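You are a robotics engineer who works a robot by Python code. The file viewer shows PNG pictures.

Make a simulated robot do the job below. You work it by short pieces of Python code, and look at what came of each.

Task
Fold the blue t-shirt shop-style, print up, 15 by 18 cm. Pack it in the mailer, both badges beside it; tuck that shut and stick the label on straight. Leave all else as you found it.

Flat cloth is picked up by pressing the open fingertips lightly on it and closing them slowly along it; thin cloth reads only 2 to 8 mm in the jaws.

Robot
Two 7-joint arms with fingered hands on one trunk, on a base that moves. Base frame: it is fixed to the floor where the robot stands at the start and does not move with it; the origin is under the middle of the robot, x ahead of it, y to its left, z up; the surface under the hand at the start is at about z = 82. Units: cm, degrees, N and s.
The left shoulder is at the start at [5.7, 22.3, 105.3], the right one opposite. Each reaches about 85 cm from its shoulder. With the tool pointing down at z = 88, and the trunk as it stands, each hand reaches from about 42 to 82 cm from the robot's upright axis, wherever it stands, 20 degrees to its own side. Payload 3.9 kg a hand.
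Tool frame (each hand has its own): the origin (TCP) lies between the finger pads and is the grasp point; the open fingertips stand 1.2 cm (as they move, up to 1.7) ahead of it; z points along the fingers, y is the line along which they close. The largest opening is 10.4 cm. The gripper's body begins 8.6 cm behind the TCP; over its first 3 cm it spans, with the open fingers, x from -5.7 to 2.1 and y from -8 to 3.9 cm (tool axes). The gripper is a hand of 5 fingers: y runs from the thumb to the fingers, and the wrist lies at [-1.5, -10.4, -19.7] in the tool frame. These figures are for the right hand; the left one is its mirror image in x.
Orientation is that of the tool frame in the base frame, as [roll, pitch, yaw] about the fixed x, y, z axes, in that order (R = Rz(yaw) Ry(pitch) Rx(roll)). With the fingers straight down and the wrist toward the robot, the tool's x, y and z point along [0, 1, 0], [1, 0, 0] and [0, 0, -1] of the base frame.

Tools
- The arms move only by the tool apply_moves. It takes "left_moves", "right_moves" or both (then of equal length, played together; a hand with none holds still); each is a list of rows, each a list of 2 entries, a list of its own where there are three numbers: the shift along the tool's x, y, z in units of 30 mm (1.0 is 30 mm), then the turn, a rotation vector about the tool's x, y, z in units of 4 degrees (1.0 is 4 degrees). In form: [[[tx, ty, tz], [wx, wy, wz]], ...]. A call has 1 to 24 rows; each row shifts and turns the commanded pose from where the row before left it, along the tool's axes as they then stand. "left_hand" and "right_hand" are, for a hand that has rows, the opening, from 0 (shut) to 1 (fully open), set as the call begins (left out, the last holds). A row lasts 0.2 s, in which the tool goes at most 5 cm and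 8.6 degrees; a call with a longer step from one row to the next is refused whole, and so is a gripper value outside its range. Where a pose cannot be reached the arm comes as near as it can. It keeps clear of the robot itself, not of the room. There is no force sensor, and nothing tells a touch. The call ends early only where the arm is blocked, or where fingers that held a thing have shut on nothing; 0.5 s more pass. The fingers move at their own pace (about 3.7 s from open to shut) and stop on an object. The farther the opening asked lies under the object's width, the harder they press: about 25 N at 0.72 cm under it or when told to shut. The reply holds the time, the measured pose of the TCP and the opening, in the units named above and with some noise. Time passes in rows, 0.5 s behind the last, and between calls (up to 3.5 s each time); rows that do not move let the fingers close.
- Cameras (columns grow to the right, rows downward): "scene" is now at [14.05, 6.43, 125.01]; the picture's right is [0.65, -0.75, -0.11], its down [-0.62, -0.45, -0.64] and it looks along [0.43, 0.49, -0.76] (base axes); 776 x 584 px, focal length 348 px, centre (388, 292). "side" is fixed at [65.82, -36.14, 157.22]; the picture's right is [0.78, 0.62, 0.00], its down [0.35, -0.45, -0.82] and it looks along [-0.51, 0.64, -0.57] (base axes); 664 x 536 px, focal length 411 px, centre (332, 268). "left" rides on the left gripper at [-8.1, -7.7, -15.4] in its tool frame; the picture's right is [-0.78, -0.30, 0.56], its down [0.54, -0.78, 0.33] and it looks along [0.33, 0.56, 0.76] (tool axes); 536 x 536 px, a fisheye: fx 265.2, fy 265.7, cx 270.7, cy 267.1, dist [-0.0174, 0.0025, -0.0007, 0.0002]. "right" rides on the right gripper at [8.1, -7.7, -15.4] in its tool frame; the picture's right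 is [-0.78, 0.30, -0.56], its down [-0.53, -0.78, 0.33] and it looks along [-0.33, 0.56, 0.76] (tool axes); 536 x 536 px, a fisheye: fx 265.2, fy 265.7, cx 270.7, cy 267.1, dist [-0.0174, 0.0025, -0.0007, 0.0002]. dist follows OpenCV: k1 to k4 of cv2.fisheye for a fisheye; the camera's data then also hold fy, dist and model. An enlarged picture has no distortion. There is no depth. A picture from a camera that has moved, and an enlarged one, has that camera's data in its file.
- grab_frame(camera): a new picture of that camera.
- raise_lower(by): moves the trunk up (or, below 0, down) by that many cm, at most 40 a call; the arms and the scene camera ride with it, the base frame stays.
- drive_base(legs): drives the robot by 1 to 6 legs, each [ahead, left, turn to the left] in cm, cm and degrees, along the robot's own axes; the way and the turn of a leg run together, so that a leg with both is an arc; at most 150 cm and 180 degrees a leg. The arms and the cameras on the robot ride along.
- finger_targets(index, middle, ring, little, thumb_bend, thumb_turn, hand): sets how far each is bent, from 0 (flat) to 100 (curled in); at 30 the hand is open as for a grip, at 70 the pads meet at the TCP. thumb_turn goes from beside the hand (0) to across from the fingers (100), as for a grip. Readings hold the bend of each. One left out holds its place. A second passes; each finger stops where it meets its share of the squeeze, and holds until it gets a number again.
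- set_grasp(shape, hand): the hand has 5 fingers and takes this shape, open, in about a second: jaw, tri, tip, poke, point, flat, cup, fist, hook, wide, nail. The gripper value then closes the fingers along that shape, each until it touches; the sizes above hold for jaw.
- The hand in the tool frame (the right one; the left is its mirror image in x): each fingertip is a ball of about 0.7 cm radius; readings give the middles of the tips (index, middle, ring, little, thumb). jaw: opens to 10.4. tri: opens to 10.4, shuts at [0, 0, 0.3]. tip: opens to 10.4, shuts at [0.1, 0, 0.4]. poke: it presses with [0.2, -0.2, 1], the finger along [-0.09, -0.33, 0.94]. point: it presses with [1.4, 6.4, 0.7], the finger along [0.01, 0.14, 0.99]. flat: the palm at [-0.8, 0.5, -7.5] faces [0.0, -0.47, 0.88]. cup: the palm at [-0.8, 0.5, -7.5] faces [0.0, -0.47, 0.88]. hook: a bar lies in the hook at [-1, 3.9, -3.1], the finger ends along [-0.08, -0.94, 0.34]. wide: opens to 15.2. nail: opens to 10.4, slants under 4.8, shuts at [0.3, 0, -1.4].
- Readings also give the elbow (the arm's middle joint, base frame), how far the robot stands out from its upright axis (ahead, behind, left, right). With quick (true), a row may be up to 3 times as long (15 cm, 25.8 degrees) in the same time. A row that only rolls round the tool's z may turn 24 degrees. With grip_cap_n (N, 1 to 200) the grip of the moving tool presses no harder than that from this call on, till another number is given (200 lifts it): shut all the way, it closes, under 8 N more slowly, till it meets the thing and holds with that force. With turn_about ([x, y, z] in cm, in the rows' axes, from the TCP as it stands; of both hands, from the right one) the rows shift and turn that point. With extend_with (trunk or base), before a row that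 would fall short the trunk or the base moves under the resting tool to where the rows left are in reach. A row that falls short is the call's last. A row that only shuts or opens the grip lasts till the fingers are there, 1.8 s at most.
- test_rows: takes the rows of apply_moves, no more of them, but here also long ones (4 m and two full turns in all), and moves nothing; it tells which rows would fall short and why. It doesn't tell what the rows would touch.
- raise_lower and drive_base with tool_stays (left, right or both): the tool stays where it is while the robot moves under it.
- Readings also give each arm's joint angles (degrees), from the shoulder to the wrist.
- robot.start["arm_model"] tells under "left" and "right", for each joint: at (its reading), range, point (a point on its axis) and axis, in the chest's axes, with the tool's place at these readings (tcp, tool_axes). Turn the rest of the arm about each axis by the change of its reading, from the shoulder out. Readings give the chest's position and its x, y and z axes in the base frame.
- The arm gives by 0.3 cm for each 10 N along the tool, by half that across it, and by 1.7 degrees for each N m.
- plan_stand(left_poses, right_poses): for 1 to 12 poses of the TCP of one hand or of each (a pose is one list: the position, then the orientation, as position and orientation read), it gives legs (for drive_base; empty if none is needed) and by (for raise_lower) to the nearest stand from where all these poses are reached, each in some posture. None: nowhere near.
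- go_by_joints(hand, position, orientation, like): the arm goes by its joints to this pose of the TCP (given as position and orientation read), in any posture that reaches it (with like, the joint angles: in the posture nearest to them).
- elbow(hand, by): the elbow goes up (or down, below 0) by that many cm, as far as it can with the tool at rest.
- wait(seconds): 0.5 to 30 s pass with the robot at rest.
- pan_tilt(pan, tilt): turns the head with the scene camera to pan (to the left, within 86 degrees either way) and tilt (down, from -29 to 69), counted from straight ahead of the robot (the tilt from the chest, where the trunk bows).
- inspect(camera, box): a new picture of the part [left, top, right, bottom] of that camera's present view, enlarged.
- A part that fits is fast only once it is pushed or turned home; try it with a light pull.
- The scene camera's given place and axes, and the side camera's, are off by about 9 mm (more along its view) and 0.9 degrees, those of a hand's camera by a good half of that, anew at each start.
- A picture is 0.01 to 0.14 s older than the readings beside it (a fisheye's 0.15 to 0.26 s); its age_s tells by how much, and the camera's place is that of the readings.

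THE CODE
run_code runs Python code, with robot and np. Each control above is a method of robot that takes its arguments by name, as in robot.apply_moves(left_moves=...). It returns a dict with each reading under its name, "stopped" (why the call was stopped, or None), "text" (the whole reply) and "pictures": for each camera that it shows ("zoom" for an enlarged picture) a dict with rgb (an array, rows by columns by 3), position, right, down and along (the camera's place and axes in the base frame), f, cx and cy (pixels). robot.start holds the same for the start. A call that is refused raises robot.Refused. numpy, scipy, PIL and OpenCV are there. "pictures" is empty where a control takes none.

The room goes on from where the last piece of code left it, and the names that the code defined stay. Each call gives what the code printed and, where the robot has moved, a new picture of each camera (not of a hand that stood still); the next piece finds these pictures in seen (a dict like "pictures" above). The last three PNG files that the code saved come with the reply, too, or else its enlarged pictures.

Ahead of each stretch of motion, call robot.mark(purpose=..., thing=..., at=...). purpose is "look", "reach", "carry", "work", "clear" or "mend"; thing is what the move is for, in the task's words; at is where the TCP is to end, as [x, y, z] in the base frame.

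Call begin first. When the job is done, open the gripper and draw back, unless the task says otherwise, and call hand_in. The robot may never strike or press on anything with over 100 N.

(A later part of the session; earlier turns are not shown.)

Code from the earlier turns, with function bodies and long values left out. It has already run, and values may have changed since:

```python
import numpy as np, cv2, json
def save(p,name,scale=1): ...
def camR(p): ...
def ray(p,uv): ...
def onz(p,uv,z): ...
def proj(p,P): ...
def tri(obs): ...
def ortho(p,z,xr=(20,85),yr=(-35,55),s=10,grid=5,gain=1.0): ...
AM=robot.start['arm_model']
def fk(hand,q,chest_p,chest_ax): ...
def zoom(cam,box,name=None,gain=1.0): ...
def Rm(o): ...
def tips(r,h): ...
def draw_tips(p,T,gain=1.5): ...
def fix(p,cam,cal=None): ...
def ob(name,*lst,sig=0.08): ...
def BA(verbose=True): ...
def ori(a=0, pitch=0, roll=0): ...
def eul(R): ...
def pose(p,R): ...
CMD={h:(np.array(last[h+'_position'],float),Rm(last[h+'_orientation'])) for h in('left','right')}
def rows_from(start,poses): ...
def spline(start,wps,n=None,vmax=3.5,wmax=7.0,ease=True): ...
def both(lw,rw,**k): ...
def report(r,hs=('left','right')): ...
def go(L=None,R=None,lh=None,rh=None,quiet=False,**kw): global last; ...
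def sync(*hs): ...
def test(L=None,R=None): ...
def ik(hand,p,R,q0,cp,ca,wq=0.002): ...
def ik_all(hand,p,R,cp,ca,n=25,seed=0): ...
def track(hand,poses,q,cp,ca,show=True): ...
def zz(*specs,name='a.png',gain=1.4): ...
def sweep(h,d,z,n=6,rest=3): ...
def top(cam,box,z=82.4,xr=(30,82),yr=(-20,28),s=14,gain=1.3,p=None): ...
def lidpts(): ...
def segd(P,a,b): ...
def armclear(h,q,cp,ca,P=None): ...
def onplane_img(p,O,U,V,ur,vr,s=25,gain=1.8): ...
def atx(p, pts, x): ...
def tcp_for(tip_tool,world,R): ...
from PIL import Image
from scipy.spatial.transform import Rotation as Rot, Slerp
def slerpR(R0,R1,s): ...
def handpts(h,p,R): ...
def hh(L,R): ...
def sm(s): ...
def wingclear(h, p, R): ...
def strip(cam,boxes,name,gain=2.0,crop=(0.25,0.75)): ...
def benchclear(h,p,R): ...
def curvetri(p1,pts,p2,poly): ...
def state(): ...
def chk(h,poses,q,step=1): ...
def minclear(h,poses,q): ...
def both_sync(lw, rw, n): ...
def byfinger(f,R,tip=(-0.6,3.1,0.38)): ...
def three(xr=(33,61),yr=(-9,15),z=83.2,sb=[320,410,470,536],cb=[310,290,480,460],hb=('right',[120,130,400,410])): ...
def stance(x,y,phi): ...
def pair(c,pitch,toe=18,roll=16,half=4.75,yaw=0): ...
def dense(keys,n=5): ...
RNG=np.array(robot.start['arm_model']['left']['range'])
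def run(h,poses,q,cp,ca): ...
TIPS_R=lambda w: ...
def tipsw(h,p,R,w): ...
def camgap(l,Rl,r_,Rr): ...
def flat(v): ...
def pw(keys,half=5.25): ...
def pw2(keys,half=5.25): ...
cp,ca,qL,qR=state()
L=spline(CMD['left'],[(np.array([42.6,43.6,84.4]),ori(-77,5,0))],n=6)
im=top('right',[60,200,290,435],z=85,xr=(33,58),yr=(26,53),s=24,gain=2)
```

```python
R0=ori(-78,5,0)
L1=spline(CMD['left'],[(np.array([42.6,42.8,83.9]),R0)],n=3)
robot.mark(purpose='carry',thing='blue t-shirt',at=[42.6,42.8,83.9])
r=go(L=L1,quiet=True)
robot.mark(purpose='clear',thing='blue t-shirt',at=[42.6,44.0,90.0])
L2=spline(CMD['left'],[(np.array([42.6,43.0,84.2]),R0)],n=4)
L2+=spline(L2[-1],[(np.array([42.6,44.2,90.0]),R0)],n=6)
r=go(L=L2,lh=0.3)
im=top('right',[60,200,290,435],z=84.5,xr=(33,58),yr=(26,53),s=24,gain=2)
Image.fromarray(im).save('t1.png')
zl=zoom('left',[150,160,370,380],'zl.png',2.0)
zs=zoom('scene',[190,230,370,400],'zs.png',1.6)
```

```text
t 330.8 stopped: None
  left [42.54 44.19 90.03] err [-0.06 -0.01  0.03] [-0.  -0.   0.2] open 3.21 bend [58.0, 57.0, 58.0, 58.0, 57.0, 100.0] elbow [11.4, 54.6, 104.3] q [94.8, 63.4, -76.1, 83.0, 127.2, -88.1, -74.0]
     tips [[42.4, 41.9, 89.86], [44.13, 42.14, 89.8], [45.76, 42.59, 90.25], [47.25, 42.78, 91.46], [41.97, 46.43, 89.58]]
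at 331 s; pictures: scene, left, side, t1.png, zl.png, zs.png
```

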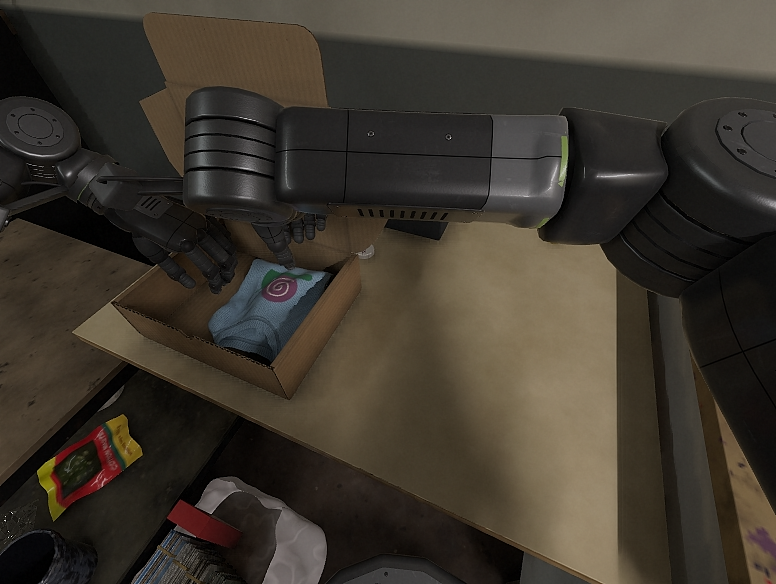

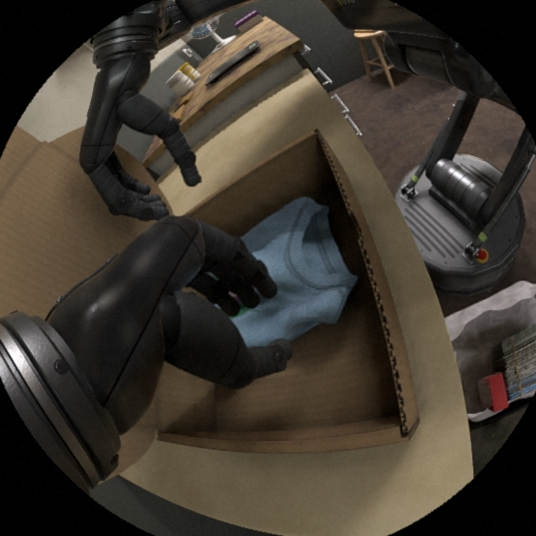

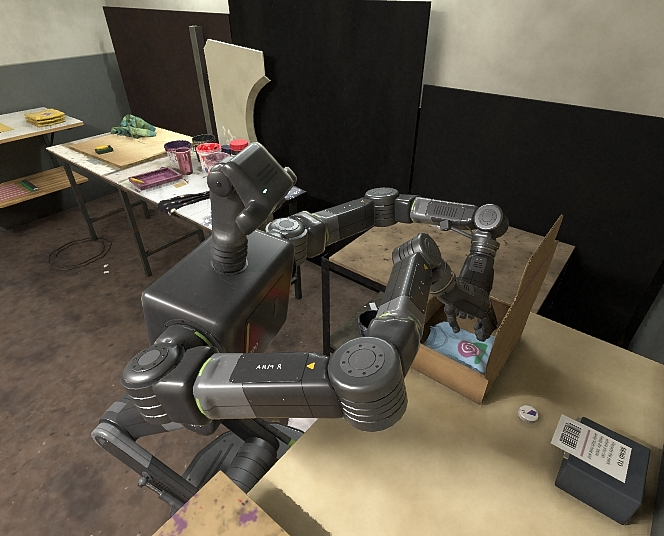

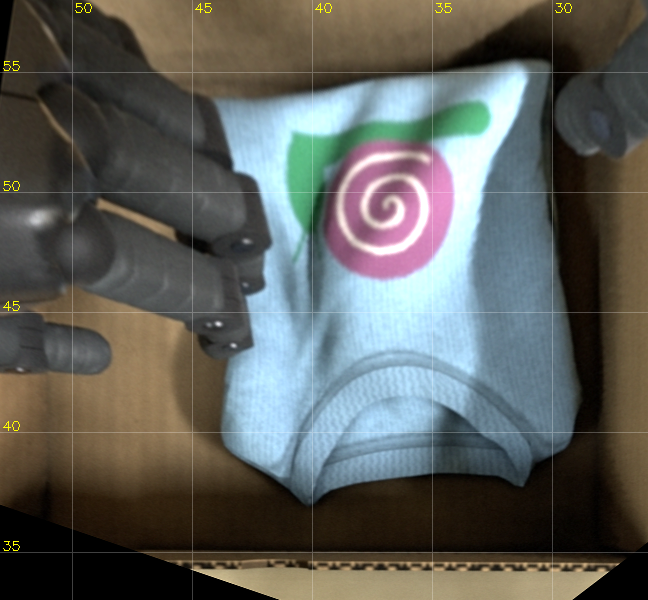

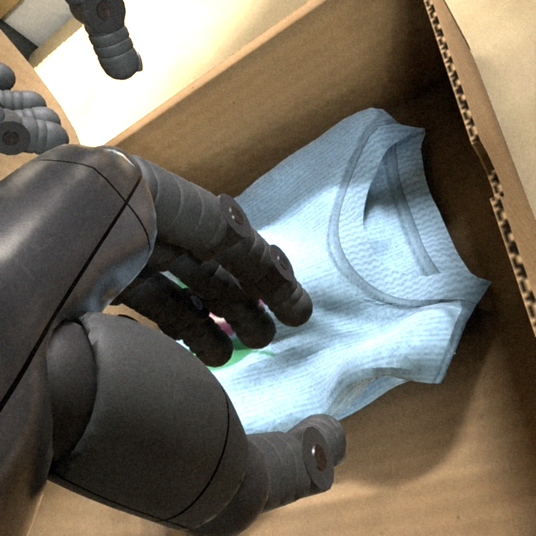

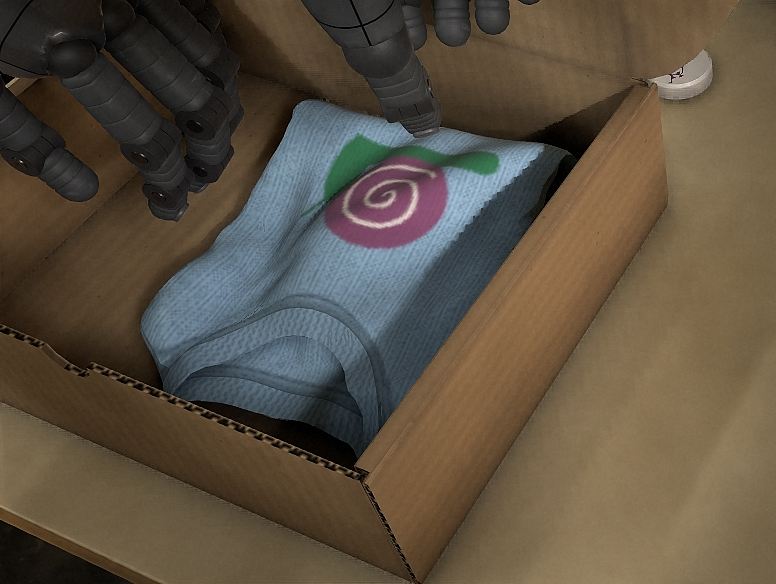

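```python
zr=zoom('right',[70,225,280,435],'zr.png',1.8)
zd=zoom('side',[400,290,520,400],'zd.png',1.4)
```

```text
at 331 s; pictures: zr.png, zd.png
```

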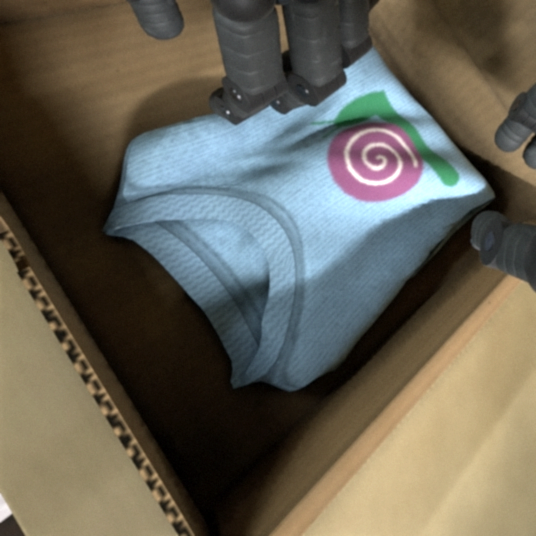

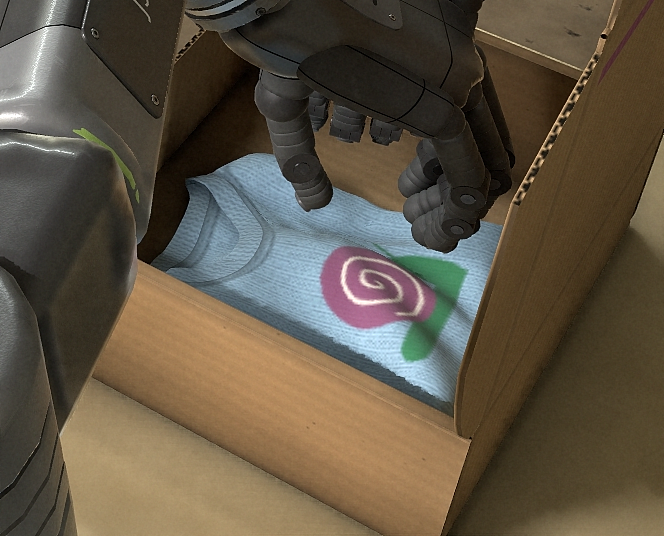

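```python
L_=fix(zl,'left');R_=fix(zr,'right');S_=fix(zs,'scene');D_=fix(zd,'side')
print('left tip',tri([(L_,(490,282)),(R_,(104,231)),(D_,(186,179))]))
print('right tip',tri([(L_,(424,129)),(R_,(234,386))]))
print('left shoulder',tri([(L_,(440,382)),(R_,(128,142)),(S_,(142,320))]))
print('right shoulder',tri([(L_,(378,109)),(R_,(292,390))]))
print('back right',tri([(S_,(562,150)),(R_,(493,195))]))
print('flower centre',tri([(S_,(384,195)),(R_,(377,158)),(D_,(376,283))]))
print('leaf right',tri([(S_,(496,164)),(R_,(454,184))]))
print('leaf left',tri([(S_,(358,134)),(R_,(384,91))]))
print('left fold',[np.round(onz(S_,(303,100),z),1) for z in (84,85,86)],[np.round(onz(R_,(372,48),z),1) for z in (84,85,86)])
```

```text
left tip (array([37.  , 40.32, 83.59]), array([0.03, 0.05, 0.06]))
right tip (array([37.91, 31.2 , 83.64]), array([0.03, 0.03]))
left shoulder (array([39.63, 43.8 , 84.2 ]), array([0.14, 0.28, 0.16]))
right shoulder (array([39.53, 29.49, 84.72]), array([0.11, 0.11]))
back right (array([54.  , 30.51, 86.43]), array([0.1, 0.1]))
flower centre (array([48.57, 36.69, 86.24]), array([0.11, 0.07, 0.08]))
leaf right (array([51.8 , 32.71, 86.69]), array([0.13, 0.13]))
leaf left (array([51.59, 40.31, 86.14]), array([0.05, 0.05]))
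left fold [array([54.3, 46.4, 84. ]), array([53.5, 45.4, 85. ]), array([52.7, 44.4, 86. ])] [array([54. , 44.2, 84. ]), array([53.4, 43.8, 85. ]), array([52.7, 43.4, 86. ])]
at 331 s; pictures: none, as the robot has not moved
```

```python
from scipy.spatial import cKDTree
def grid(xs,ys,zs): return np.array([(x,y,z) for x in np.atleast_1d(xs) for y in np.atleast_1d(ys) for z in np.atleast_1d(zs)],float)
A=np.arange
def lidcloud():
    P=[]
    for z in A(90,118.7,0.7):
        if z<=110.5: y0=np.interp(z,[90,92,95,97,111],[27.5,24.5,22.3,20.7,20.7])
        else: y0=27.7
        for y in np.linspace(y0,79.5-y0,50): P.append((56.2,y,z))
    return np.array(P)
OB={}
OB['lid']=lidcloud()
OB['box']=np.vstack([grid([34.9,35.2,55.7,56.2],A(26.5,53.3,.6),A(82.5,90.3,.7)+.6),grid(A(34.9,56.3,.6),[26.5,27.6,52.1,53.2],A(82.5,90.3,.7)+.6)])
OB['disp']=np.vstack([grid(A(70,81.5,.6),A(20.1,27.8,.6),89.7),grid(A(73.5,86.1,.7),A(18.1,30.2,.7),A(82.5,89.6,1.))])
OB['wall']=grid(88.5,A(-20,64,1.),A(82,125,1.))
TREE={k:cKDTree(v) for k,v in OB.items()}
def spheres(h,p,R,w,q=None,cp_=None,ca_=None):
    m=1 if h=='right' else -1
    S=[((8.6*m,-8.6,-16.6),2.3)]
    for s in np.linspace(0.3,0.8,3): S.append((tuple(np.array([0,-7.5,-14.5])*(1-s)+s*np.array([8.1*m,-7.7,-15.4])),1.0))
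    S+=[((-1.5*m,-10.4,-19.7),4.6),((-1.5*m,-6.5,-14.5),3.8),((-1.7*m,-2.5,-10.5),4.0)]
    f=w/2+0.7
    for x,dz in ((0.6,0),(-1.1,0),(-2.8,-.3),(-4.5,-1.4)):
        S+=[((x*m,f,0.35+dz),0.75),((x*m,0.5*f+2.2,-1.8+dz),1.0),((x*m,0.3*f+3.5,-4.0+dz*.7),1.1),((x*m,3.2,-6.3),1.1),((x*m,1.8,-8.3),1.5)]
    S+=[((0,-f,0.25),0.8),((0,-(0.6*f+1.8),-2.2),1.1),((0,-(0.3*f+3),-5),1.5),((0,-4,-8),2.0)]
    C=np.array([p+R@np.array(t) for t,r in S]); r=np.array([r for t,r in S])
    if q is not None:
        pts=fk(h,q,cp_,ca_)[2]
        ex=[pts[3]*(1-s)+pts[5]*s for s in np.linspace(0,1,10)]+[pts[1]*(1-s)+pts[3]*s for s in np.linspace(0,1,8)]
        C=np.vstack([C,ex]); r=np.concatenate([r,np.linspace(5.5,4.5,10),[5.8]*8])
    return C,r
def clear(h,p,R,w,q=None,cp_=None,ca_=None,keys=None):
    C,r=spheres(h,p,R,w,q,cp_,ca_)
    return {k:round(float((TREE[k].query(C)[0]-r).min()),1) for k in (keys or TREE)}
cp,ca,qL,qR=state()
print(RNG)
def marg(h,q):
    rg=np.array(AM[h]['range']); return round(float(np.minimum(q-rg[:,0],rg[:,1]-q).min()))
for st in [(6.25,-0.59,17.8),(6.25,-0.59,30),(6.25,-0.59,40),(9,0,40),(6.25,-0.59,50)]:
    c_,a_=stance(*st)
    print(st)
    for a,ro in [(80,10),(90,0),(90,10),(100,0),(100,8),(110,0),(120,0)]:
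        p=np.array([65,30,83.2]);R=ori(a,0,ro)
        q,e=ik('right',p,R,np.array([90,20,-70,60,80,-60,30.]),c_,a_)
        print('   ',a,ro,round(e,2),q.round(0),marg('right',q),clear('right',p,R,5,q,c_,a_))
```

```text
[[ -66.  170.]
 [ -23.  147.]
 [-147.  147.]
 [   2.  144.]
 [-164.  164.]
 [-115.  115.]
 [-172.  172.]]
(6.25, -0.59, 17.8)
    80 10 0.0 [ 92.  -5. -85.  60.  40. -77.  89.] 18 {'lid': -2.5, 'box': 2.0, 'disp': 1.0, 'wall': 18.1}
    90 0 0.0 [ 95.  -8. -89.  55.  45. -76.  75.] 15 {'lid': -2.3, 'box': 2.2, 'disp': 0.1, 'wall': 17.6}
    90 10 0.0 [ 90.  -2. -83.  63.  41. -71.  79.] 21 {'lid': -2.6, 'box': 2.5, 'disp': 0.4, 'wall': 17.3}
    100 0 0.0 [ 93.  -5. -87.  59.  45. -70.  66.] 18 {'lid': -2.7, 'box': 2.5, 'disp': -0.2, 'wall': 17.0}
    100 8 0.0 [ 90.   0. -83.  64.  44. -66.  68.] 23 {'lid': -3.8, 'box': 2.9, 'disp': -0.3, 'wall': 16.7}
    110 0 0.0 [ 93.  -1. -85.  61.  48. -65.  56.] 22 {'lid': -3.9, 'box': 2.8, 'disp': -0.6, 'wall': 16.6}
    120 0 0.0 [ 92.   1. -84.  62.  53. -59.  44.] 24 {'lid': -3.8, 'box': 3.3, 'disp': 0.0, 'wall': 16.4}
(6.25, -0.59, 30)
    80 10 0.0 [ 88.  13. -81.  77.  36. -86.  94.] 29 {'lid': -2.5, 'box': 2.0, 'disp': 1.0, 'wall': 18.1}
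    90 0 0.0 [ 92.  11. -85.  73.  41. -84.  82.] 31 {'lid': -2.3, 'box': 2.2, 'disp': 0.1, 'wall': 17.6}
    90 10 0.0 [ 87.  16. -79.  80.  37. -80.  85.] 35 {'lid': -2.6, 'box': 2.5, 'disp': 0.4, 'wall': 17.3}
    100 0 0.0 [ 91.  14. -83.  76.  41. -79.  73.] 36 {'lid': -2.7, 'box': 2.5, 'disp': -0.2, 'wall': 17.0}
    100 8 0.0 [ 87.  18. -78.  80.  40. -74.  74.] 41 {'lid': -3.8, 'box': 2.9, 'disp': -0.3, 'wall': 16.7}
    110 0 0.0 [ 90.  17. -82.  78.  43. -72.  63.] 40 {'lid': -3.9, 'box': 2.8, 'disp': -0.6, 'wall': 16.6}
    120 0 0.0 [ 89.  20. -80.  79.  48. -66.  52.] 43 {'lid': -3.8, 'box': 3.3, 'disp': 0.0, 'wall': 16.4}
(6.25, -0.59, 40)
    80 10 0.0 [ 85.  28. -77.  89.  34. -92.  97.] 23 {'lid': -2.5, 'box': 2.0, 'disp': 1.0, 'wall': 18.1}
    90 0 0.0 [ 90.  26. -81.  85.  39. -90.  85.] 25 {'lid': -2.3, 'box': 2.2, 'disp': 0.1, 'wall': 17.6}
    90 10 0.0 [ 84.  31. -75.  91.  36. -85.  88.] 30 {'lid': -2.6, 'box': 2.5, 'disp': 0.4, 'wall': 17.3}
    100 0 0.0 [ 88.  30. -80.  88.  39. -84.  77.] 31 {'lid': -3.0, 'box': 2.5, 'disp': -0.2, 'wall': 17.0}
    100 8 0.0 [ 84.  33. -75.  92.  39. -79.  78.] 36 {'lid': -3.8, 'box': 2.9, 'disp': -0.3, 'wall': 16.7}
    110 0 0.0 [ 87.  33. -78.  90.  41. -77.  67.] 38 {'lid': -3.9, 'box': 2.8, 'disp': -0.6, 'wall': 16.6}
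    120 0 0.0 [ 86.  35. -77.  91.  45. -70.  56.] 45 {'lid': -3.8, 'box': 3.3, 'disp': 0.0, 'wall': 16.4}
(9, 0, 40)
    80 10 0.0 [ 84.  28. -76.  94.  34. -96. 100.] 19 {'lid': -2.5, 'box': 2.0, 'disp': 1.0, 'wall': 18.1}
    90 0 0.0 [ 89.  26. -81.  91.  38. -94.  89.] 21 {'lid': -2.7, 'box': 2.2, 'disp': 0.1, 'wall': 17.6}
    90 10 0.0 [ 83.  31. -75.  97.  35. -89.  91.] 26 {'lid': -2.7, 'box': 2.5, 'disp': 0.4, 'wall': 17.3}
    100 0 0.0 [ 87.  30. -79.  94.  38. -88.  80.] 27 {'lid': -3.3, 'box': 2.5, 'disp': -0.2, 'wall': 17.0}
    100 8 0.0 [ 83.  34. -74.  98.  37. -83.  82.] 32 {'lid': -3.8, 'box': 2.9, 'disp': -0.3, 'wall': 16.7}
    110 0 0.0 [ 86.  33. -78.  96.  40. -81.  71.] 34 {'lid': -3.9, 'box': 2.8, 'disp': -0.6, 'wall': 16.6}
    120 0 0.0 [ 85.  36. -77.  97.  43. -74.  60.] 41 {'lid': -3.8, 'box': 3.3, 'disp': 0.0, 'wall': 16.4}
(6.25, -0.59, 50)
    80 10 0.0 [ 82.  43. -73.  99.  35. -95. 100.] 20 {'lid': -2.5, 'box': 2.0, 'disp': 1.0, 'wall': 18.1}
    90 0 0.0 [ 86.  41. -78.  96.  38. -95.  88.] 20 {'lid': -2.7, 'box': 2.2, 'disp': 0.1, 'wall': 17.6}
    90 10 0.0 [ 80.  46. -71. 102.  36. -88.  92.] 27 {'lid': -2.6, 'box': 2.5, 'disp': 0.4, 'wall': 17.3}
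    100 0 0.0 [ 85.  45. -76.  99.  39. -88.  80.] 27 {'lid': -3.2, 'box': 2.5, 'disp': -0.2, 'wall': 17.0}
    100 8 0.0 [ 80.  49. -71. 102.  39. -81.  82.] 34 {'lid': -3.8, 'box': 2.9, 'disp': -0.3, 'wall': 16.7}
    110 0 0.0 [ 84.  48. -75. 100.  41. -80.  71.] 35 {'lid': -3.9, 'box': 2.8, 'disp': -0.6, 'wall': 16.6}
    120 0 0.0 [ 83.  51. -74. 101.  45. -72.  60.] 43 {'lid': -3.8, 'box': 3.3, 'disp': 0.0, 'wall': 16.4}
at 331 s; pictures: none, as the robot has not moved
```

```python
c_,a_=stance(6.25,-0.59,40)
for a,ro in [(90,0),(120,0)]:
    p=np.array([65,30,83.2]);R=ori(a,0,ro)
    q,e=ik('right',p,R,np.array([90,20,-70,60,80,-60,30.]),c_,a_)
    t,T,pts,ax=fk('right',q,c_,a_)
    print(pts.round(1)); print('tool',((pts-p)@R).round(1)[4:])
    C,r=spheres('right',p,R,5,q,c_,a_); d=TREE['lid'].query(C)[0]-r
    print([(i,C[i].round(1).tolist(),round(d[i],1)) for i in np.argsort(d)[:4]])
    print(R.round(2))
```

```text
[[ 20.6  -8.6 105.4]
 [ 25.1 -13.9 105.3]
 [ 34.5 -11.5 103.8]
 [ 56.1  -4.1 100.4]
 [ 56.6   5.7 100.7]
 [ 53.5  26.  101.9]
 [ 57.1  26.8  97.9]]
tool [[-22.  -11.7 -18.6]
 [ -1.5 -10.4 -19.7]
 [ -1.5  -7.1 -15.3]]
[(np.int64(5), [57.7, 26.9, 97.1], np.float64(-2.3)), (np.int64(38), [54.0, 19.3, 101.6], np.float64(-2.1)), (np.int64(39), [53.7, 22.7, 101.8], np.float64(-2.1)), (np.int64(4), [53.5, 26.0, 101.9], np.float64(-1.9))]
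[[-0.21  0.97  0.09]
 [ 0.98  0.21  0.02]
 [ 0.    0.09 -1.  ]]
[[ 20.6  -8.6 105.4]
 [ 25.1 -13.9 105.3]
 [ 34.7 -13.1 103.5]
 [ 57.1  -9.4  99.5]
 [ 58.4   0.4 100. ]
 [ 57.   20.8 101.9]
 [ 59.7  23.2  97.9]]
tool [[-17.6 -23.2 -18.9]
 [ -1.5 -10.4 -19.7]
 [ -1.5  -7.1 -15.3]]
[(np.int64(4), [57.0, 20.8, 101.9], np.float64(-3.8)), (np.int64(40), [57.0, 20.8, 101.9], np.float64(-3.7)), (np.int64(39), [57.0, 17.4, 101.7], np.float64(-1.2)), (np.int64(1), [56.8, 25.9, 97.3], np.float64(-0.3))]
[[-0.67  0.74  0.06]
 [ 0.74  0.67  0.06]
 [ 0.    0.09 -1.  ]]
at 331 s; pictures: none, as the robot has not moved
```

```python
R0=np.array([[0,1,0],[1,0,0],[0,0,-1.]])
print(ori(90).round(2), np.abs(ori(-78,5,0)-CMD['left'][1]).max(), np.abs(ori(30,7,1)-CMD['right'][1]).max())
import types
used=set()
for k,v in list(globals().items()):
    if isinstance(v,types.FunctionType):
        def names(c):
            s=set(c.co_names)
            for x in c.co_consts:
                if hasattr(x,'co_names'): s|=names(x)
            return s
        used|={n for n in names(v.__code__) if n in globals() and not isinstance(globals()[n],(types.FunctionType,types.ModuleType,type))}
print(sorted(used))
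for st in [(6.25,-0.59,17.8),(6.25,-0.59,30),(6.25,-0.59,40),(9,0,40),(6.25,-0.59,50)]:
    c_,a_=stance(*st)
    print(st)
    for a,ro in [(80,10),(90,0),(90,10),(100,0),(100,8),(110,0),(120,0)]:
        p=np.array([65,30,83.2]);R=ori(a,0,ro)
        q,e=ik('right',p,R,np.array([90,20,-70,60,80,-60,30.]),c_,a_)
        print('   ',a,ro,round(e,2),q.round(0),marg('right',q),clear('right',p,R,5,q,c_,a_))
```

```text
[[-1.  0.  0.]
 [ 0.  1.  0.]
 [ 0.  0. -1.]] 1.1102230246251565e-16 2.220446049250313e-16
['A', 'AM', 'CAL', 'CMD', 'LID', 'Ls', 'OBS', 'R0', 'RNG', 'T', 'TREE', 'b0', 'ca', 'ca0', 'cp', 'cp0', 'last', 'r_', 'robot', 'x']
(6.25, -0.59, 17.8)
    80 10 0.01 [ 92. -13. -63.  18.  90. -66. -36.] 10 {'lid': -0.5, 'box': 7.4, 'disp': 0.1, 'wall': 15.9}
    90 0 0.01 [ 91.  -9. -67.  28.  88. -65. -42.] 14 {'lid': -2.1, 'box': 6.7, 'disp': 1.2, 'wall': 17.4}
    90 10 1.03 [ 95. -16. -60.   7.  93. -70. -52.] 5 {'lid': 0.9, 'box': 7.4, 'disp': -0.1, 'wall': 14.0}
    100 0 0.4 [ 95. -17. -61.   8.  92. -70. -63.] 6 {'lid': -0.4, 'box': 6.3, 'disp': 1.0, 'wall': 15.6}
    100 8 1.88 [ 95. -16. -63.   7.  97. -72. -61.] 5 {'lid': 1.9, 'box': 6.8, 'disp': 0.0, 'wall': 12.9}
    110 0 1.48 [ 95. -17. -61.   7.  94. -73. -73.] 5 {'lid': 1.7, 'box': 5.6, 'disp': 0.8, 'wall': 13.9}
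    120 0 2.59 [ 95. -17. -65.   7.  99. -76. -82.] 5 {'lid': 3.9, 'box': 5.0, 'disp': 0.8, 'wall': 12.4}
(6.25, -0.59, 30)
    80 10 0.0 [ 87.  16. -68.  54.  88. -64. -16.] 39 {'lid': -0.5, 'box': 7.4, 'disp': 0.1, 'wall': 15.9}
    90 0 0.0 [ 88.  17. -70.  57.  86. -63. -25.] 40 {'lid': -2.1, 'box': 6.7, 'disp': 1.2, 'wall': 17.4}
    90 10 0.0 [ 87.  12. -64.  44.  92. -70. -31.] 35 {'lid': 0.9, 'box': 7.4, 'disp': -0.1, 'wall': 14.0}
    100 0 0.0 [ 88.  13. -66.  50.  90. -69. -40.] 36 {'lid': -0.4, 'box': 6.3, 'disp': 1.0, 'wall': 15.6}
    100 8 0.0 [ 89.   8. -62.  35.  94. -75. -46.] 31 {'lid': 1.9, 'box': 6.8, 'disp': 0.0, 'wall': 12.9}
    110 0 0.0 [ 88.   9. -63.  40.  93. -75. -55.] 32 {'lid': 1.7, 'box': 5.6, 'disp': 0.8, 'wall': 13.9}
    120 0 0.01 [ 91.   2. -60.  24.  95. -82. -72.] 22 {'lid': 3.9, 'box': 5.0, 'disp': 0.8, 'wall': 12.4}
(6.25, -0.59, 40)
    80 10 0.0 [ 84.  34. -68.  70.  88. -63.  -7.] 52 {'lid': -0.5, 'box': 7.4, 'disp': 0.1, 'wall': 15.9}
    90 0 0.0 [ 86.  34. -70.  72.  85. -62. -17.] 53 {'lid': -2.1, 'box': 6.7, 'disp': 1.2, 'wall': 17.4}
    90 10 0.0 [ 84.  31. -64.  62.  93. -68. -22.] 47 {'lid': 0.9, 'box': 7.4, 'disp': -0.1, 'wall': 14.0}
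    100 0 0.0 [ 85.  32. -66.  66.  90. -67. -32.] 48 {'lid': -0.4, 'box': 6.3, 'disp': 1.0, 'wall': 15.6}
    100 8 0.0 [ 84.  28. -62.  57.  95. -73. -35.] 42 {'lid': 1.9, 'box': 6.8, 'disp': 0.0, 'wall': 12.9}
    110 0 0.0 [ 84.  29. -63.  59.  94. -73. -45.] 42 {'lid': 1.7, 'box': 5.6, 'disp': 0.8, 'wall': 13.9}
    120 0 0.0 [ 85.  25. -61.  51.  97. -80. -59.] 35 {'lid': 3.9, 'box': 5.0, 'disp': 0.8, 'wall': 12.4}
(9, 0, 40)
    80 10 0.0 [ 84.  37. -69.  78.  86. -61.  -1.] 54 {'lid': -0.5, 'box': 7.4, 'disp': 0.1, 'wall': 15.9}
    90 0 0.0 [ 85.  37. -72.  80.  83. -61. -10.] 54 {'lid': -2.1, 'box': 6.7, 'disp': 1.2, 'wall': 17.4}
    90 10 0.0 [ 83.  34. -66.  72.  92. -66. -16.] 49 {'lid': 0.9, 'box': 7.4, 'disp': -0.1, 'wall': 14.0}
    100 0 0.0 [ 84.  35. -68.  75.  89. -65. -25.] 50 {'lid': -0.4, 'box': 6.3, 'disp': 1.0, 'wall': 15.6}
    100 8 0.0 [ 83.  32. -64.  67.  94. -71. -29.] 44 {'lid': 1.9, 'box': 6.8, 'disp': 0.0, 'wall': 12.9}
    110 0 0.0 [ 83.  32. -64.  69.  94. -71. -39.] 44 {'lid': 1.7, 'box': 5.6, 'disp': 0.8, 'wall': 13.9}
    120 0 0.0 [ 83.  29. -62.  62.  97. -77. -52.] 38 {'lid': 3.9, 'box': 5.0, 'disp': 0.8, 'wall': 12.4}
(6.25, -0.59, 50)
    80 10 0.0 [ 81.  52. -67.  81.  89. -60.  -2.] 55 {'lid': -0.5, 'box': 7.4, 'disp': 0.1, 'wall': 15.9}
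    90 0 0.0 [ 83.  52. -69.  84.  86. -60. -11.] 55 {'lid': -2.1, 'box': 6.7, 'disp': 1.2, 'wall': 17.4}
    90 10 0.0 [ 80.  49. -63.  75.  94. -65. -17.] 50 {'lid': 0.9, 'box': 7.4, 'disp': -0.1, 'wall': 14.0}
    100 0 0.0 [ 81.  49. -65.  79.  92. -65. -26.] 50 {'lid': -0.4, 'box': 6.3, 'disp': 1.0, 'wall': 15.6}
    100 8 0.0 [ 80.  46. -61.  71.  97. -71. -30.] 44 {'lid': 1.9, 'box': 6.8, 'disp': 0.0, 'wall': 12.9}
    110 0 0.0 [ 80.  47. -61.  73.  96. -70. -40.] 45 {'lid': 1.7, 'box': 5.6, 'disp': 0.8, 'wall': 13.9}
    120 0 0.0 [ 80.  43. -59.  67.  99. -77. -52.] 38 {'lid': 3.9, 'box': 5.0, 'disp': 0.8, 'wall': 12.4}
at 331 s; pictures: none, as the robot has not moved
```

```python
for k,v in list(globals().items()):
    if isinstance(v,types.FunctionType):
        s=names(v.__code__)&{'A','T','Ls','r_','x','OBS'}
        if s: print(k,s)
def shake(h,psi,down=0,roll=0):
    # handshake pose: tool z at heading psi, tipped down by 'down'; fingers on the outer side
    m=1 if h=='right' else -1
    z=np.array([np.cos(np.radians(psi))*np.cos(np.radians(down)),np.sin(np.radians(psi))*np.cos(np.radians(down)),-np.sin(np.radians(down))])
    y=m*np.array([np.sin(np.radians(psi)),-np.cos(np.radians(psi)),0])
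    return np.column_stack([np.cross(y,z),y,z])@Rot.from_euler('z',roll,degrees=True).as_matrix()
for st in [(6.25,-0.59,33),(6.25,-0.59,38),(6.25,-0.59,43)]:
    c_,a_=stance(*st)
    print(st)
    for nm,p,aa in [('white',(65,30,83.2),[118]),('yellow',(82.8,-1.9,83.2),[0,20,40,60]),('p1',(42,47.6,83.6),[20,35,50]),('p2',(48.5,47.8,83.6),[20,35,50])]:
        for a in aa:
            R=ori(a);p=np.array(p,float)
            q,e=ik('right',p,R,np.array([90,20,-70,60,80,-60,30.]),c_,a_)
            print('   ',nm,a,round(e,2),q.round(0),marg('right',q),clear('right',p,R,5,q,c_,a_),fk('right',q,c_,a_)[2][3].round(0))
```

```text
ray {'T'}
proj {'T'}
fk {'T'}
tips {'T'}
fix {'T'}
ob {'OBS'}
BA {'x', 'OBS', 'T'}
rows_from {'T'}
spline {'T'}
report {'T'}
ik {'x', 'T'}
res {'Ls'}
f {'T'}
slerpR {'T'}
both_sync {'r_', 'T'}
stance {'T'}
lidcloud {'A'}
(6.25, -0.59, 33)
    white 118 0.0 [ 88.  11. -61.  38.  95. -80. -63.] 34 {'lid': 3.4, 'box': 5.1, 'disp': 0.8, 'wall': 12.7} [ 53.  -2. 100.]
    yellow 0 0.0 [ 87.  57. -75.  81.  51. -73.  60.] 42 {'lid': 20.5, 'box': 25.9, 'disp': 13.1, 'wall': 0.2} [ 54. -27. 102.]
    yellow 20 0.0 [ 86.  60. -74.  79.  62. -62.  36.] 53 {'lid': 21.1, 'box': 27.1, 'disp': 15.9, 'wall': -0.7} [ 53. -29. 102.]
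    yellow 40 0.0 [ 84.  61. -71.  74.  78. -57.   6.] 58 {'lid': 23.7, 'box': 29.9, 'disp': 15.6, 'wall': -0.6} [ 53. -30. 101.]
    yellow 60 0.0 [ 81.  57. -63.  63.  92. -62. -27.] 53 {'lid': 27.4, 'box': 33.7, 'disp': 14.7, 'wall': -0.6} [ 53. -28. 100.]
    p1 20 0.77 [ 96. -22. -90.  52.  50. -86.  89.] 1 {'lid': 7.5, 'box': 1.1, 'disp': 27.3, 'wall': 39.7} [ 40.  12. 104.]
    p1 35 0.0 [ 96. -19. -89.  56.  51. -80.  76.] 4 {'lid': 7.0, 'box': 0.4, 'disp': 26.9, 'wall': 39.2} [ 42.  11. 104.]
    p1 50 0.0 [ 95. -14. -87.  61.  52. -72.  63.] 9 {'lid': 6.9, 'box': -0.3, 'disp': 25.3, 'wall': 38.7} [ 44.   9. 103.]
    p2 20 0.34 [ 97. -22. -90.  40.  51. -80.  79.] 1 {'lid': 1.3, 'box': 0.4, 'disp': 22.7, 'wall': 33.2} [ 40.  12. 104.]
    p2 35 0.0 [ 96. -17. -89.  47.  53. -73.  68.] 6 {'lid': 0.9, 'box': -0.1, 'disp': 23.6, 'wall': 32.7} [ 43.  10. 104.]
    p2 50 0.0 [ 95. -12. -87.  52.  55. -67.  53.] 11 {'lid': 0.9, 'box': -0.5, 'disp': 24.0, 'wall': 32.6} [ 45.   9. 103.]
(6.25, -0.59, 38)
    white 118 0.0 [ 86.  22. -61.  49.  96. -79. -58.] 36 {'lid': 3.4, 'box': 5.1, 'disp': 0.8, 'wall': 12.7} [55. -4. 99.]
    yellow 0 0.0 [ 85.  65. -74.  85.  52. -73.  62.] 42 {'lid': 20.5, 'box': 25.9, 'disp': 13.1, 'wall': 0.2} [ 54. -28. 102.]
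    yellow 20 0.0 [ 84.  69. -74.  84.  63. -61.  38.] 54 {'lid': 21.1, 'box': 27.1, 'disp': 15.9, 'wall': -0.7} [ 54. -30. 102.]
    yellow 40 0.0 [ 83.  70. -71.  78.  79. -55.   7.] 60 {'lid': 23.7, 'box': 29.9, 'disp': 15.6, 'wall': -0.6} [ 53. -30. 102.]
    yellow 60 0.0 [ 79.  66. -63.  68.  95. -60. -25.] 55 {'lid': 27.4, 'box': 33.7, 'disp': 14.7, 'wall': -0.6} [ 54. -29. 101.]
    p1 20 0.0 [ 97. -17. -90.  55.  50. -90.  91.] 6 {'lid': 7.5, 'box': 1.1, 'disp': 26.7, 'wall': 39.7} [ 41.  14. 104.]
    p1 35 0.0 [ 95. -11. -88.  63.  49. -83.  80.] 12 {'lid': 7.0, 'box': 0.4, 'disp': 24.5, 'wall': 38.5} [ 44.  12. 103.]
    p1 50 0.0 [ 94.  -7. -87.  68.  50. -76.  67.] 16 {'lid': 6.9, 'box': -0.3, 'disp': 23.0, 'wall': 36.4} [ 46.  10. 103.]
    p2 20 0.0 [ 97. -14. -90.  48.  51. -84.  83.] 9 {'lid': 1.3, 'box': 0.4, 'disp': 22.7, 'wall': 33.2} [ 43.  13. 104.]
    p2 35 0.0 [ 96.  -8. -88.  56.  51. -77.  72.] 15 {'lid': 0.9, 'box': -0.1, 'disp': 23.6, 'wall': 32.7} [ 46.  11. 103.]
    p2 50 0.0 [ 95.  -4. -86.  60.  53. -70.  58.] 19 {'lid': 0.9, 'box': -0.5, 'disp': 22.1, 'wall': 32.6} [ 47.   9. 103.]
(6.25, -0.59, 43)
    white 118 0.0 [ 84.  31. -61.  58.  97. -77. -54.] 38 {'lid': 3.4, 'box': 5.1, 'disp': 0.8, 'wall': 12.7} [57. -5. 98.]
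    yellow 0 0.0 [ 83.  74. -74.  89.  53. -72.  63.] 43 {'lid': 20.5, 'box': 25.9, 'disp': 13.1, 'wall': 0.2} [ 55. -28. 103.]
    yellow 20 0.0 [ 83.  78. -74.  88.  64. -59.  40.] 56 {'lid': 21.1, 'box': 27.1, 'disp': 15.9, 'wall': -0.7} [ 54. -30. 103.]
    yellow 40 0.0 [ 82.  79. -73.  82.  82. -53.   8.] 62 {'lid': 23.7, 'box': 29.9, 'disp': 15.6, 'wall': -0.6} [ 54. -30. 103.]
    yellow 60 0.0 [ 78.  76. -66.  73.  99. -57. -25.] 58 {'lid': 27.4, 'box': 33.7, 'disp': 14.7, 'wall': -0.6} [ 54. -29. 102.]
    p1 20 0.0 [ 96. -10. -89.  62.  49. -93.  94.] 13 {'lid': 7.5, 'box': 1.1, 'disp': 24.3, 'wall': 38.8} [ 44.  14. 103.]
    p1 35 0.0 [ 95.  -4. -87.  70.  48. -86.  83.] 19 {'lid': 6.9, 'box': 0.4, 'disp': 22.3, 'wall': 36.4} [ 46.  13. 103.]
    p1 50 0.0 [ 93.   0. -85.  74.  49. -79.  70.] 23 {'lid': 5.9, 'box': -0.3, 'disp': 20.9, 'wall': 34.4} [ 48.  11. 102.]
    p2 20 0.0 [ 96.  -6. -89.  57.  49. -87.  87.] 17 {'lid': 1.3, 'box': 0.4, 'disp': 22.7, 'wall': 33.2} [ 46.  13. 104.]
    p2 35 0.0 [ 95.  -0. -87.  64.  49. -81.  75.] 23 {'lid': 0.9, 'box': -0.1, 'disp': 21.4, 'wall': 32.7} [ 48.  11. 103.]
    p2 50 0.0 [ 94.   4. -85.  68.  51. -73.  61.] 27 {'lid': 0.9, 'box': -0.5, 'disp': 20.3, 'wall': 32.6} [ 50.   9. 102.]
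at 331 s; pictures: none, as the robot has not moved
```

```python
cp,ca,qL,qR=state()
q1,q2=qL.copy(),qR.copy()
for ph in np.linspace(17.8,42,7):
    c_,a_=stance(6.25,-0.59,ph)
    q1,e1=ik('left',*CMD['left'],q1,c_,a_);q2,e2=ik('right',*CMD['right'],q2,c_,a_)
    print(round(ph),round(e1,2),q1.round(0),marg('left',q1),round(e2,2),q2.round(0),marg('right',q2),fk('left',q1,c_,a_)[2][3].round(0),fk('right',q2,c_,a_)[2][3].round(0),clear('right',*CMD['right'],2.6,q2,c_,a_)['lid'])
for psi,dn in [(-15,0),(-30,0),(-45,0),(-30,20),(-30,40)]:
    R=shake('left',psi,dn); p=np.array([55,54,98.])
    print(psi,dn,'angle from now',round(np.degrees(Rot.from_matrix(CMD['left'][1].T@R).magnitude())),ik_all('left',p,R,c_,a_,n=10)[:3])
for psi,dn in [(15,0),(30,0),(45,0),(60,0),(60,20),(60,40)]:
    R=shake('right',psi,dn); p=np.array([55,25.5,98.])
    print('R',psi,dn,ik_all('right',p,R,c_,a_,n=10)[:3])
zoom('left',[140,0,340,130],'bench.png',1.5);
```

```text
18 0.0 [ 94.  63. -76.  82. 127. -88. -75.] 27 0.0 [112.  -6. -87.  86.  59. -84.  82.] 17 [ 12.  54. 104.] [ 47.  -5. 113.] 1.5
22 0.0 [ 95.  56. -77.  78. 127. -89. -76.] 26 0.0 [112.  -1. -88.  90.  59. -86.  85.] 22 [ 12.  54. 104.] [ 49.  -5. 113.] 1.5
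26 0.0 [ 96.  49. -77.  74. 126. -90. -77.] 25 0.0 [112.   4. -88.  94.  59. -88.  87.] 27 [ 12.  53. 104.] [ 50.  -4. 113.] 1.5
30 0.0 [ 96.  42. -78.  69. 126. -91. -79.] 24 0.0 [112.   8. -88.  97.  59. -90.  89.] 25 [ 12.  52. 104.] [ 51.  -3. 113.] 1.5
34 0.0 [ 97.  35. -78.  63. 125. -93. -81.] 22 0.0 [112.  13. -89. 101.  59. -92.  91.] 23 [ 12.  51. 105.] [ 53.  -3. 113.] 1.5
38 0.0 [ 98.  27. -79.  57. 125. -94. -83.] 21 0.0 [113.  18. -89. 105.  59. -94.  93.] 21 [ 12.  49. 105.] [ 54.  -2. 113.] 1.5
42 0.0 [ 98.  19. -79.  49. 125. -96. -86.] 19 0.0 [113.  23. -89. 108.  60. -96.  95.] 19 [ 13.  48. 105.] [ 55.  -1. 113.] 1.5
-15 0 angle from now 158 [(27, [48.0, 4.0, -12.0, 87.0, 24.0, -34.0, 81.0], [10.0, 36.0, 81.0]), (11, [47.0, -5.0, -1.0, 87.0, -153.0, 39.0, -115.0], [14.0, 32.0, 81.0]), (7, [73.0, 34.0, -66.0, 87.0, -9.0, -27.0, 165.0], [3.0, 49.0, 94.0])]
-30 0 angle from now 147 [(53, [66.0, 30.0, -47.0, 77.0, -109.0, 15.0, -105.0], [4.0, 48.0, 90.0]), (53, [66.0, 30.0, -49.0, 77.0, -109.0, 14.0, -104.0], [4.0, 48.0, 91.0]), (31, [84.0, 37.0, -80.0, 77.0, -51.0, -4.0, -141.0], [3.0, 51.0, 98.0])]
-45 0 angle from now 137 [(19, [65.0, 19.0, -27.0, 60.0, -77.0, 41.0, -153.0], [9.0, 45.0, 89.0]), (19, [62.0, 6.0, -1.0, 60.0, -101.0, 55.0, -153.0], [13.0, 40.0, 87.0]), (18, [65.0, 20.0, -29.0, 60.0, -74.0, 40.0, -154.0], [8.0, 45.0, 89.0])]
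-30 20 angle from now 143 [(47, [83.0, 35.0, -66.0, 78.0, -117.0, 27.0, -91.0], [4.0, 51.0, 98.0]), (45, [78.0, 33.0, -57.0, 78.0, -119.0, 32.0, -96.0], [4.0, 50.0, 96.0]), (44, [75.0, 31.0, -52.0, 78.0, -120.0, 34.0, -99.0], [5.0, 49.0, 95.0])]
-30 40 angle from now 140 [(56, [101.0, 33.0, -84.0, 75.0, 70.0, -40.0, 86.0], [6.0, 51.0, 106.0]), (52, [98.0, 33.0, -81.0, 75.0, -112.0, 42.0, -95.0], [6.0, 51.0, 105.0]), (43, [87.0, 29.0, -60.0, 75.0, -121.0, 52.0, -102.0], [7.0, 50.0, 100.0])]
R 15 0 [(8, [41.0, -14.0, -38.0, 96.0, -92.0, -107.0, 140.0], [33.0, 6.0, 79.0]), (3, [36.0, -20.0, -32.0, 96.0, -98.0, -98.0, 141.0], [28.0, 6.0, 79.0]), (1, [131.0, -16.0, -143.0, 96.0, -95.0, 114.0, 63.0], [39.0, 13.0, 120.0])]
R 30 0 [(14, [34.0, -9.0, -39.0, 110.0, -83.0, -95.0, 136.0], [32.0, 2.0, 77.0]), (9, [42.0, -1.0, -47.0, 110.0, -75.0, -106.0, 138.0], [38.0, 1.0, 78.0]), (4, [27.0, -19.0, -31.0, 110.0, -91.0, -82.0, 135.0], [26.0, 3.0, 77.0])]
R 45 0 [(21, [30.0, -2.0, -38.0, 122.0, -69.0, -85.0, 132.0], [33.0, -3.0, 75.0]), (18, [28.0, -5.0, -36.0, 122.0, -70.0, -82.0, 130.0], [32.0, -2.0, 75.0]), (1, [130.0, 2.0, -139.0, 122.0, -131.0, 114.0, 63.0], [47.0, 7.0, 121.0])]
R 60 0 [(14, [44.0, 25.0, -52.0, 130.0, -41.0, -95.0, 147.0], [47.0, -10.0, 81.0]), (14, [22.0, -1.0, -28.0, 130.0, -52.0, -69.0, 122.0], [31.0, -6.0, 74.0]), (3, [69.0, 35.0, -78.0, 130.0, -27.0, -110.0, 169.0], [55.0, -9.0, 92.0])]
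R 60 20 [(9, [30.0, -14.0, -22.0, 132.0, -46.0, -86.0, 92.0], [29.0, 2.0, 77.0]), (5, [29.0, -18.0, -20.0, 132.0, -48.0, -83.0, 88.0], [27.0, 3.0, 77.0]), (1, [110.0, 34.0, -105.0, 132.0, 24.0, -112.0, -171.0], [57.0, -7.0, 110.0])]
R 60 40 [(1, [140.0, 24.0, -125.0, 125.0, 61.0, -88.0, -171.0], [51.0, -6.0, 124.0]), (1, [140.0, 24.0, -125.0, 125.0, 61.0, -88.0, -171.0], [51.0, -6.0, 124.0]), (1, [111.0, 33.0, -93.0, 125.0, 44.0, -112.0, 171.0], [57.0, -7.0, 111.0])]
at 331 s; pictures: bench.png
```

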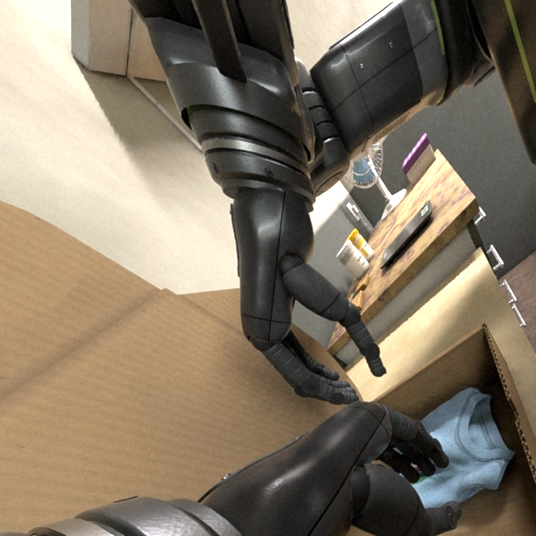

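```python
c_,a_=stance(6.25,-0.59,42)
LW=[(np.array([42.2,47,95.5]),ori(-66,5,0)),(np.array([41.5,56,98.5]),ori(0,5,-15)),(np.array([42,64,98.]),shake('left',-30,35))]
RW=[(np.array([47.3,22,95.6]),ori(55,5,0)),(np.array([51,13.5,94]),ori(85,2,0)),(np.array([59,12,92.]),ori(108,0,0))]
Lp=spline(CMD['left'],LW,n=24,ease=True);Rp=spline(CMD['right'],RW,n=24)
def steps(start,P):
    S=[start]+list(P)
    return max(np.linalg.norm(S[i+1][0]-S[i][0]) for i in range(len(P))).round(1),round(max(np.degrees(Rot.from_matrix(S[i][1].T@S[i+1][1]).magnitude()) for i in range(len(P))),1)
def scan(h,P,q,w,c_,a_,every=3,keys=None):
    mn={};qq=np.array(q,float)
    for i,(p,R) in enumerate(P):
        qq,e=ik(h,p,R,qq,c_,a_); cl=clear(h,p,R,w,qq,c_,a_,keys)
        for k in cl: mn[k]=min(mn.get(k,99),cl[k])
        mn['e']=max(mn.get('e',0),round(e,2)); mn['m']=min(mn.get('m',999),marg(h,qq))
        if every and (i%every==every-1 or i==len(P)-1): print('  ',h,p.round(1),qq.round(0),cl,'elb',fk(h,qq,c_,a_)[2][3].round(0))
    print(h,'MIN',mn); return qq,mn
print(steps(CMD['left'],Lp),steps(CMD['right'],Rp))
scan('left',Lp,q1,3.2,c_,a_);scan('right',Rp,q2,2.6,c_,a_);print(hh(Lp,Rp))
pb=fix(robot.inspect(camera='left',box=[140,0,340,130])['pictures']['zoom'],'left')
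for uv in [(383,266),(430,205),(357,277),(367,255),(476,200)]: print(uv,onz(pb,uv,88.6).round(0))
```

```text
(np.float64(2.4), np.float64(7.2)) (np.float64(1.6), np.float64(3.8))
   left [42.3 46.5 95. ] [103.  22. -78.  50. 126. -95. -77.] {'lid': 7.3, 'box': 4.3, 'disp': 29.1, 'wall': 39.6} elb [ 11.  48. 108.]
   left [41.9 50.  97. ] [104.  28. -78.  51. 126. -87. -61.] {'lid': 7.2, 'box': 4.9, 'disp': 33.1, 'wall': 39.5} elb [  8.  50. 108.]
   left [41.6 52.8 98.1] [106.  34. -80.  57. 124. -77. -42.] {'lid': 7.9, 'box': 6.0, 'disp': 35.7, 'wall': 40.2} elb [  5.  51. 109.]
   left [41.5 55.5 98.5] [108.  39. -84.  62. 119. -68. -21.] {'lid': 9.5, 'box': 6.8, 'disp': 38.1, 'wall': 41.7} elb [  2.  52. 109.]
   left [41.5 58.1 98.5] [106.  44. -85.  66. 119. -58.  -4.] {'lid': 10.5, 'box': 7.5, 'disp': 40.6, 'wall': 42.7} elb [ -0.  52. 108.]
   left [41.6 60.6 98.4] [104.  49. -87.  71. 118. -46.  15.] {'lid': 11.8, 'box': 8.5, 'disp': 43.1, 'wall': 43.7} elb [ -3.  52. 108.]
   left [41.9 62.9 98.2] [105.  53. -93.  76. 111. -33.  40.] {'lid': 12.9, 'box': 9.8, 'disp': 44.7, 'wall': 44.0} elb [ -6.  52. 108.]
   left [42. 64. 98.] [108.  54. -98.  79. 105. -27.  56.] {'lid': 13.5, 'box': 10.4, 'disp': 45.1, 'wall': 44.1} elb [ -6.  52. 108.]
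left MIN {'lid': 7.2, 'box': 3.6, 'disp': 26.4, 'wall': 39.5, 'e': 0, 'm': 19}
   right [47.8 29.5 95.8] [113.  28. -88. 115.  61. -94.  92.] {'lid': 1.8, 'box': 3.8, 'disp': 18.7, 'wall': 26.5} elb [ 56.  -4. 112.]
   right [47.4 25.1 95.7] [113.  38. -86. 124.  63. -88.  82.] {'lid': 2.0, 'box': 4.0, 'disp': 18.7, 'wall': 25.2} elb [ 58.  -9. 112.]
   right [47.3 21.1 95.5] [112.  49. -84. 131.  68. -80.  69.] {'lid': 2.0, 'box': 4.9, 'disp': 18.4, 'wall': 24.8} elb [ 58. -15. 111.]
   right [48.3 17.2 95.1] [111.  60. -83. 133.  75. -71.  50.] {'lid': 1.7, 'box': 7.5, 'disp': 17.5, 'wall': 25.7} elb [ 57. -22. 109.]
   right [50.2 14.2 94.3] [108.  69. -82. 130.  86. -65.  27.] {'lid': 2.5, 'box': 9.6, 'disp': 16.1, 'wall': 27.7} elb [ 56. -26. 108.]
   right [52.7 12.8 93.5] [105.  72. -81. 123.  97. -63.   3.] {'lid': 2.7, 'box': 10.4, 'disp': 14.0, 'wall': 28.4} elb [ 55. -28. 107.]
   right [56.7 12.1 92.5] [102.  71. -81. 112. 108. -65. -21.] {'lid': 3.4, 'box': 10.6, 'disp': 10.6, 'wall': 23.4} elb [ 55. -27. 106.]
   right [59. 12. 92.] [101.  69. -81. 105. 112. -68. -31.] {'lid': 4.1, 'box': 10.7, 'disp': 8.6, 'wall': 20.3} elb [ 56. -26. 106.]
right MIN {'lid': 1.5, 'box': 3.7, 'disp': 8.6, 'wall': 20.3, 'e': 0, 'm': 11}
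[ 8.1  9.1 10.9 13.5 16.3 19.  21.6 24.1 26.5 28.9 31.3 33.7 36.  37.8
 39.4 40.8 42.  43.2 44.4 45.6 46.6 47.3 47.8 48.1]
(383, 266) [ 63. -51.  89.]
(430, 205) [ 39. -61.  89.]
(357, 277) [ 87. -83.  89.]
(367, 255) [  84. -108.   89.]
(476, 200) [ 28. -21.  89.]
at 331 s; pictures: 629_zoom.png
```

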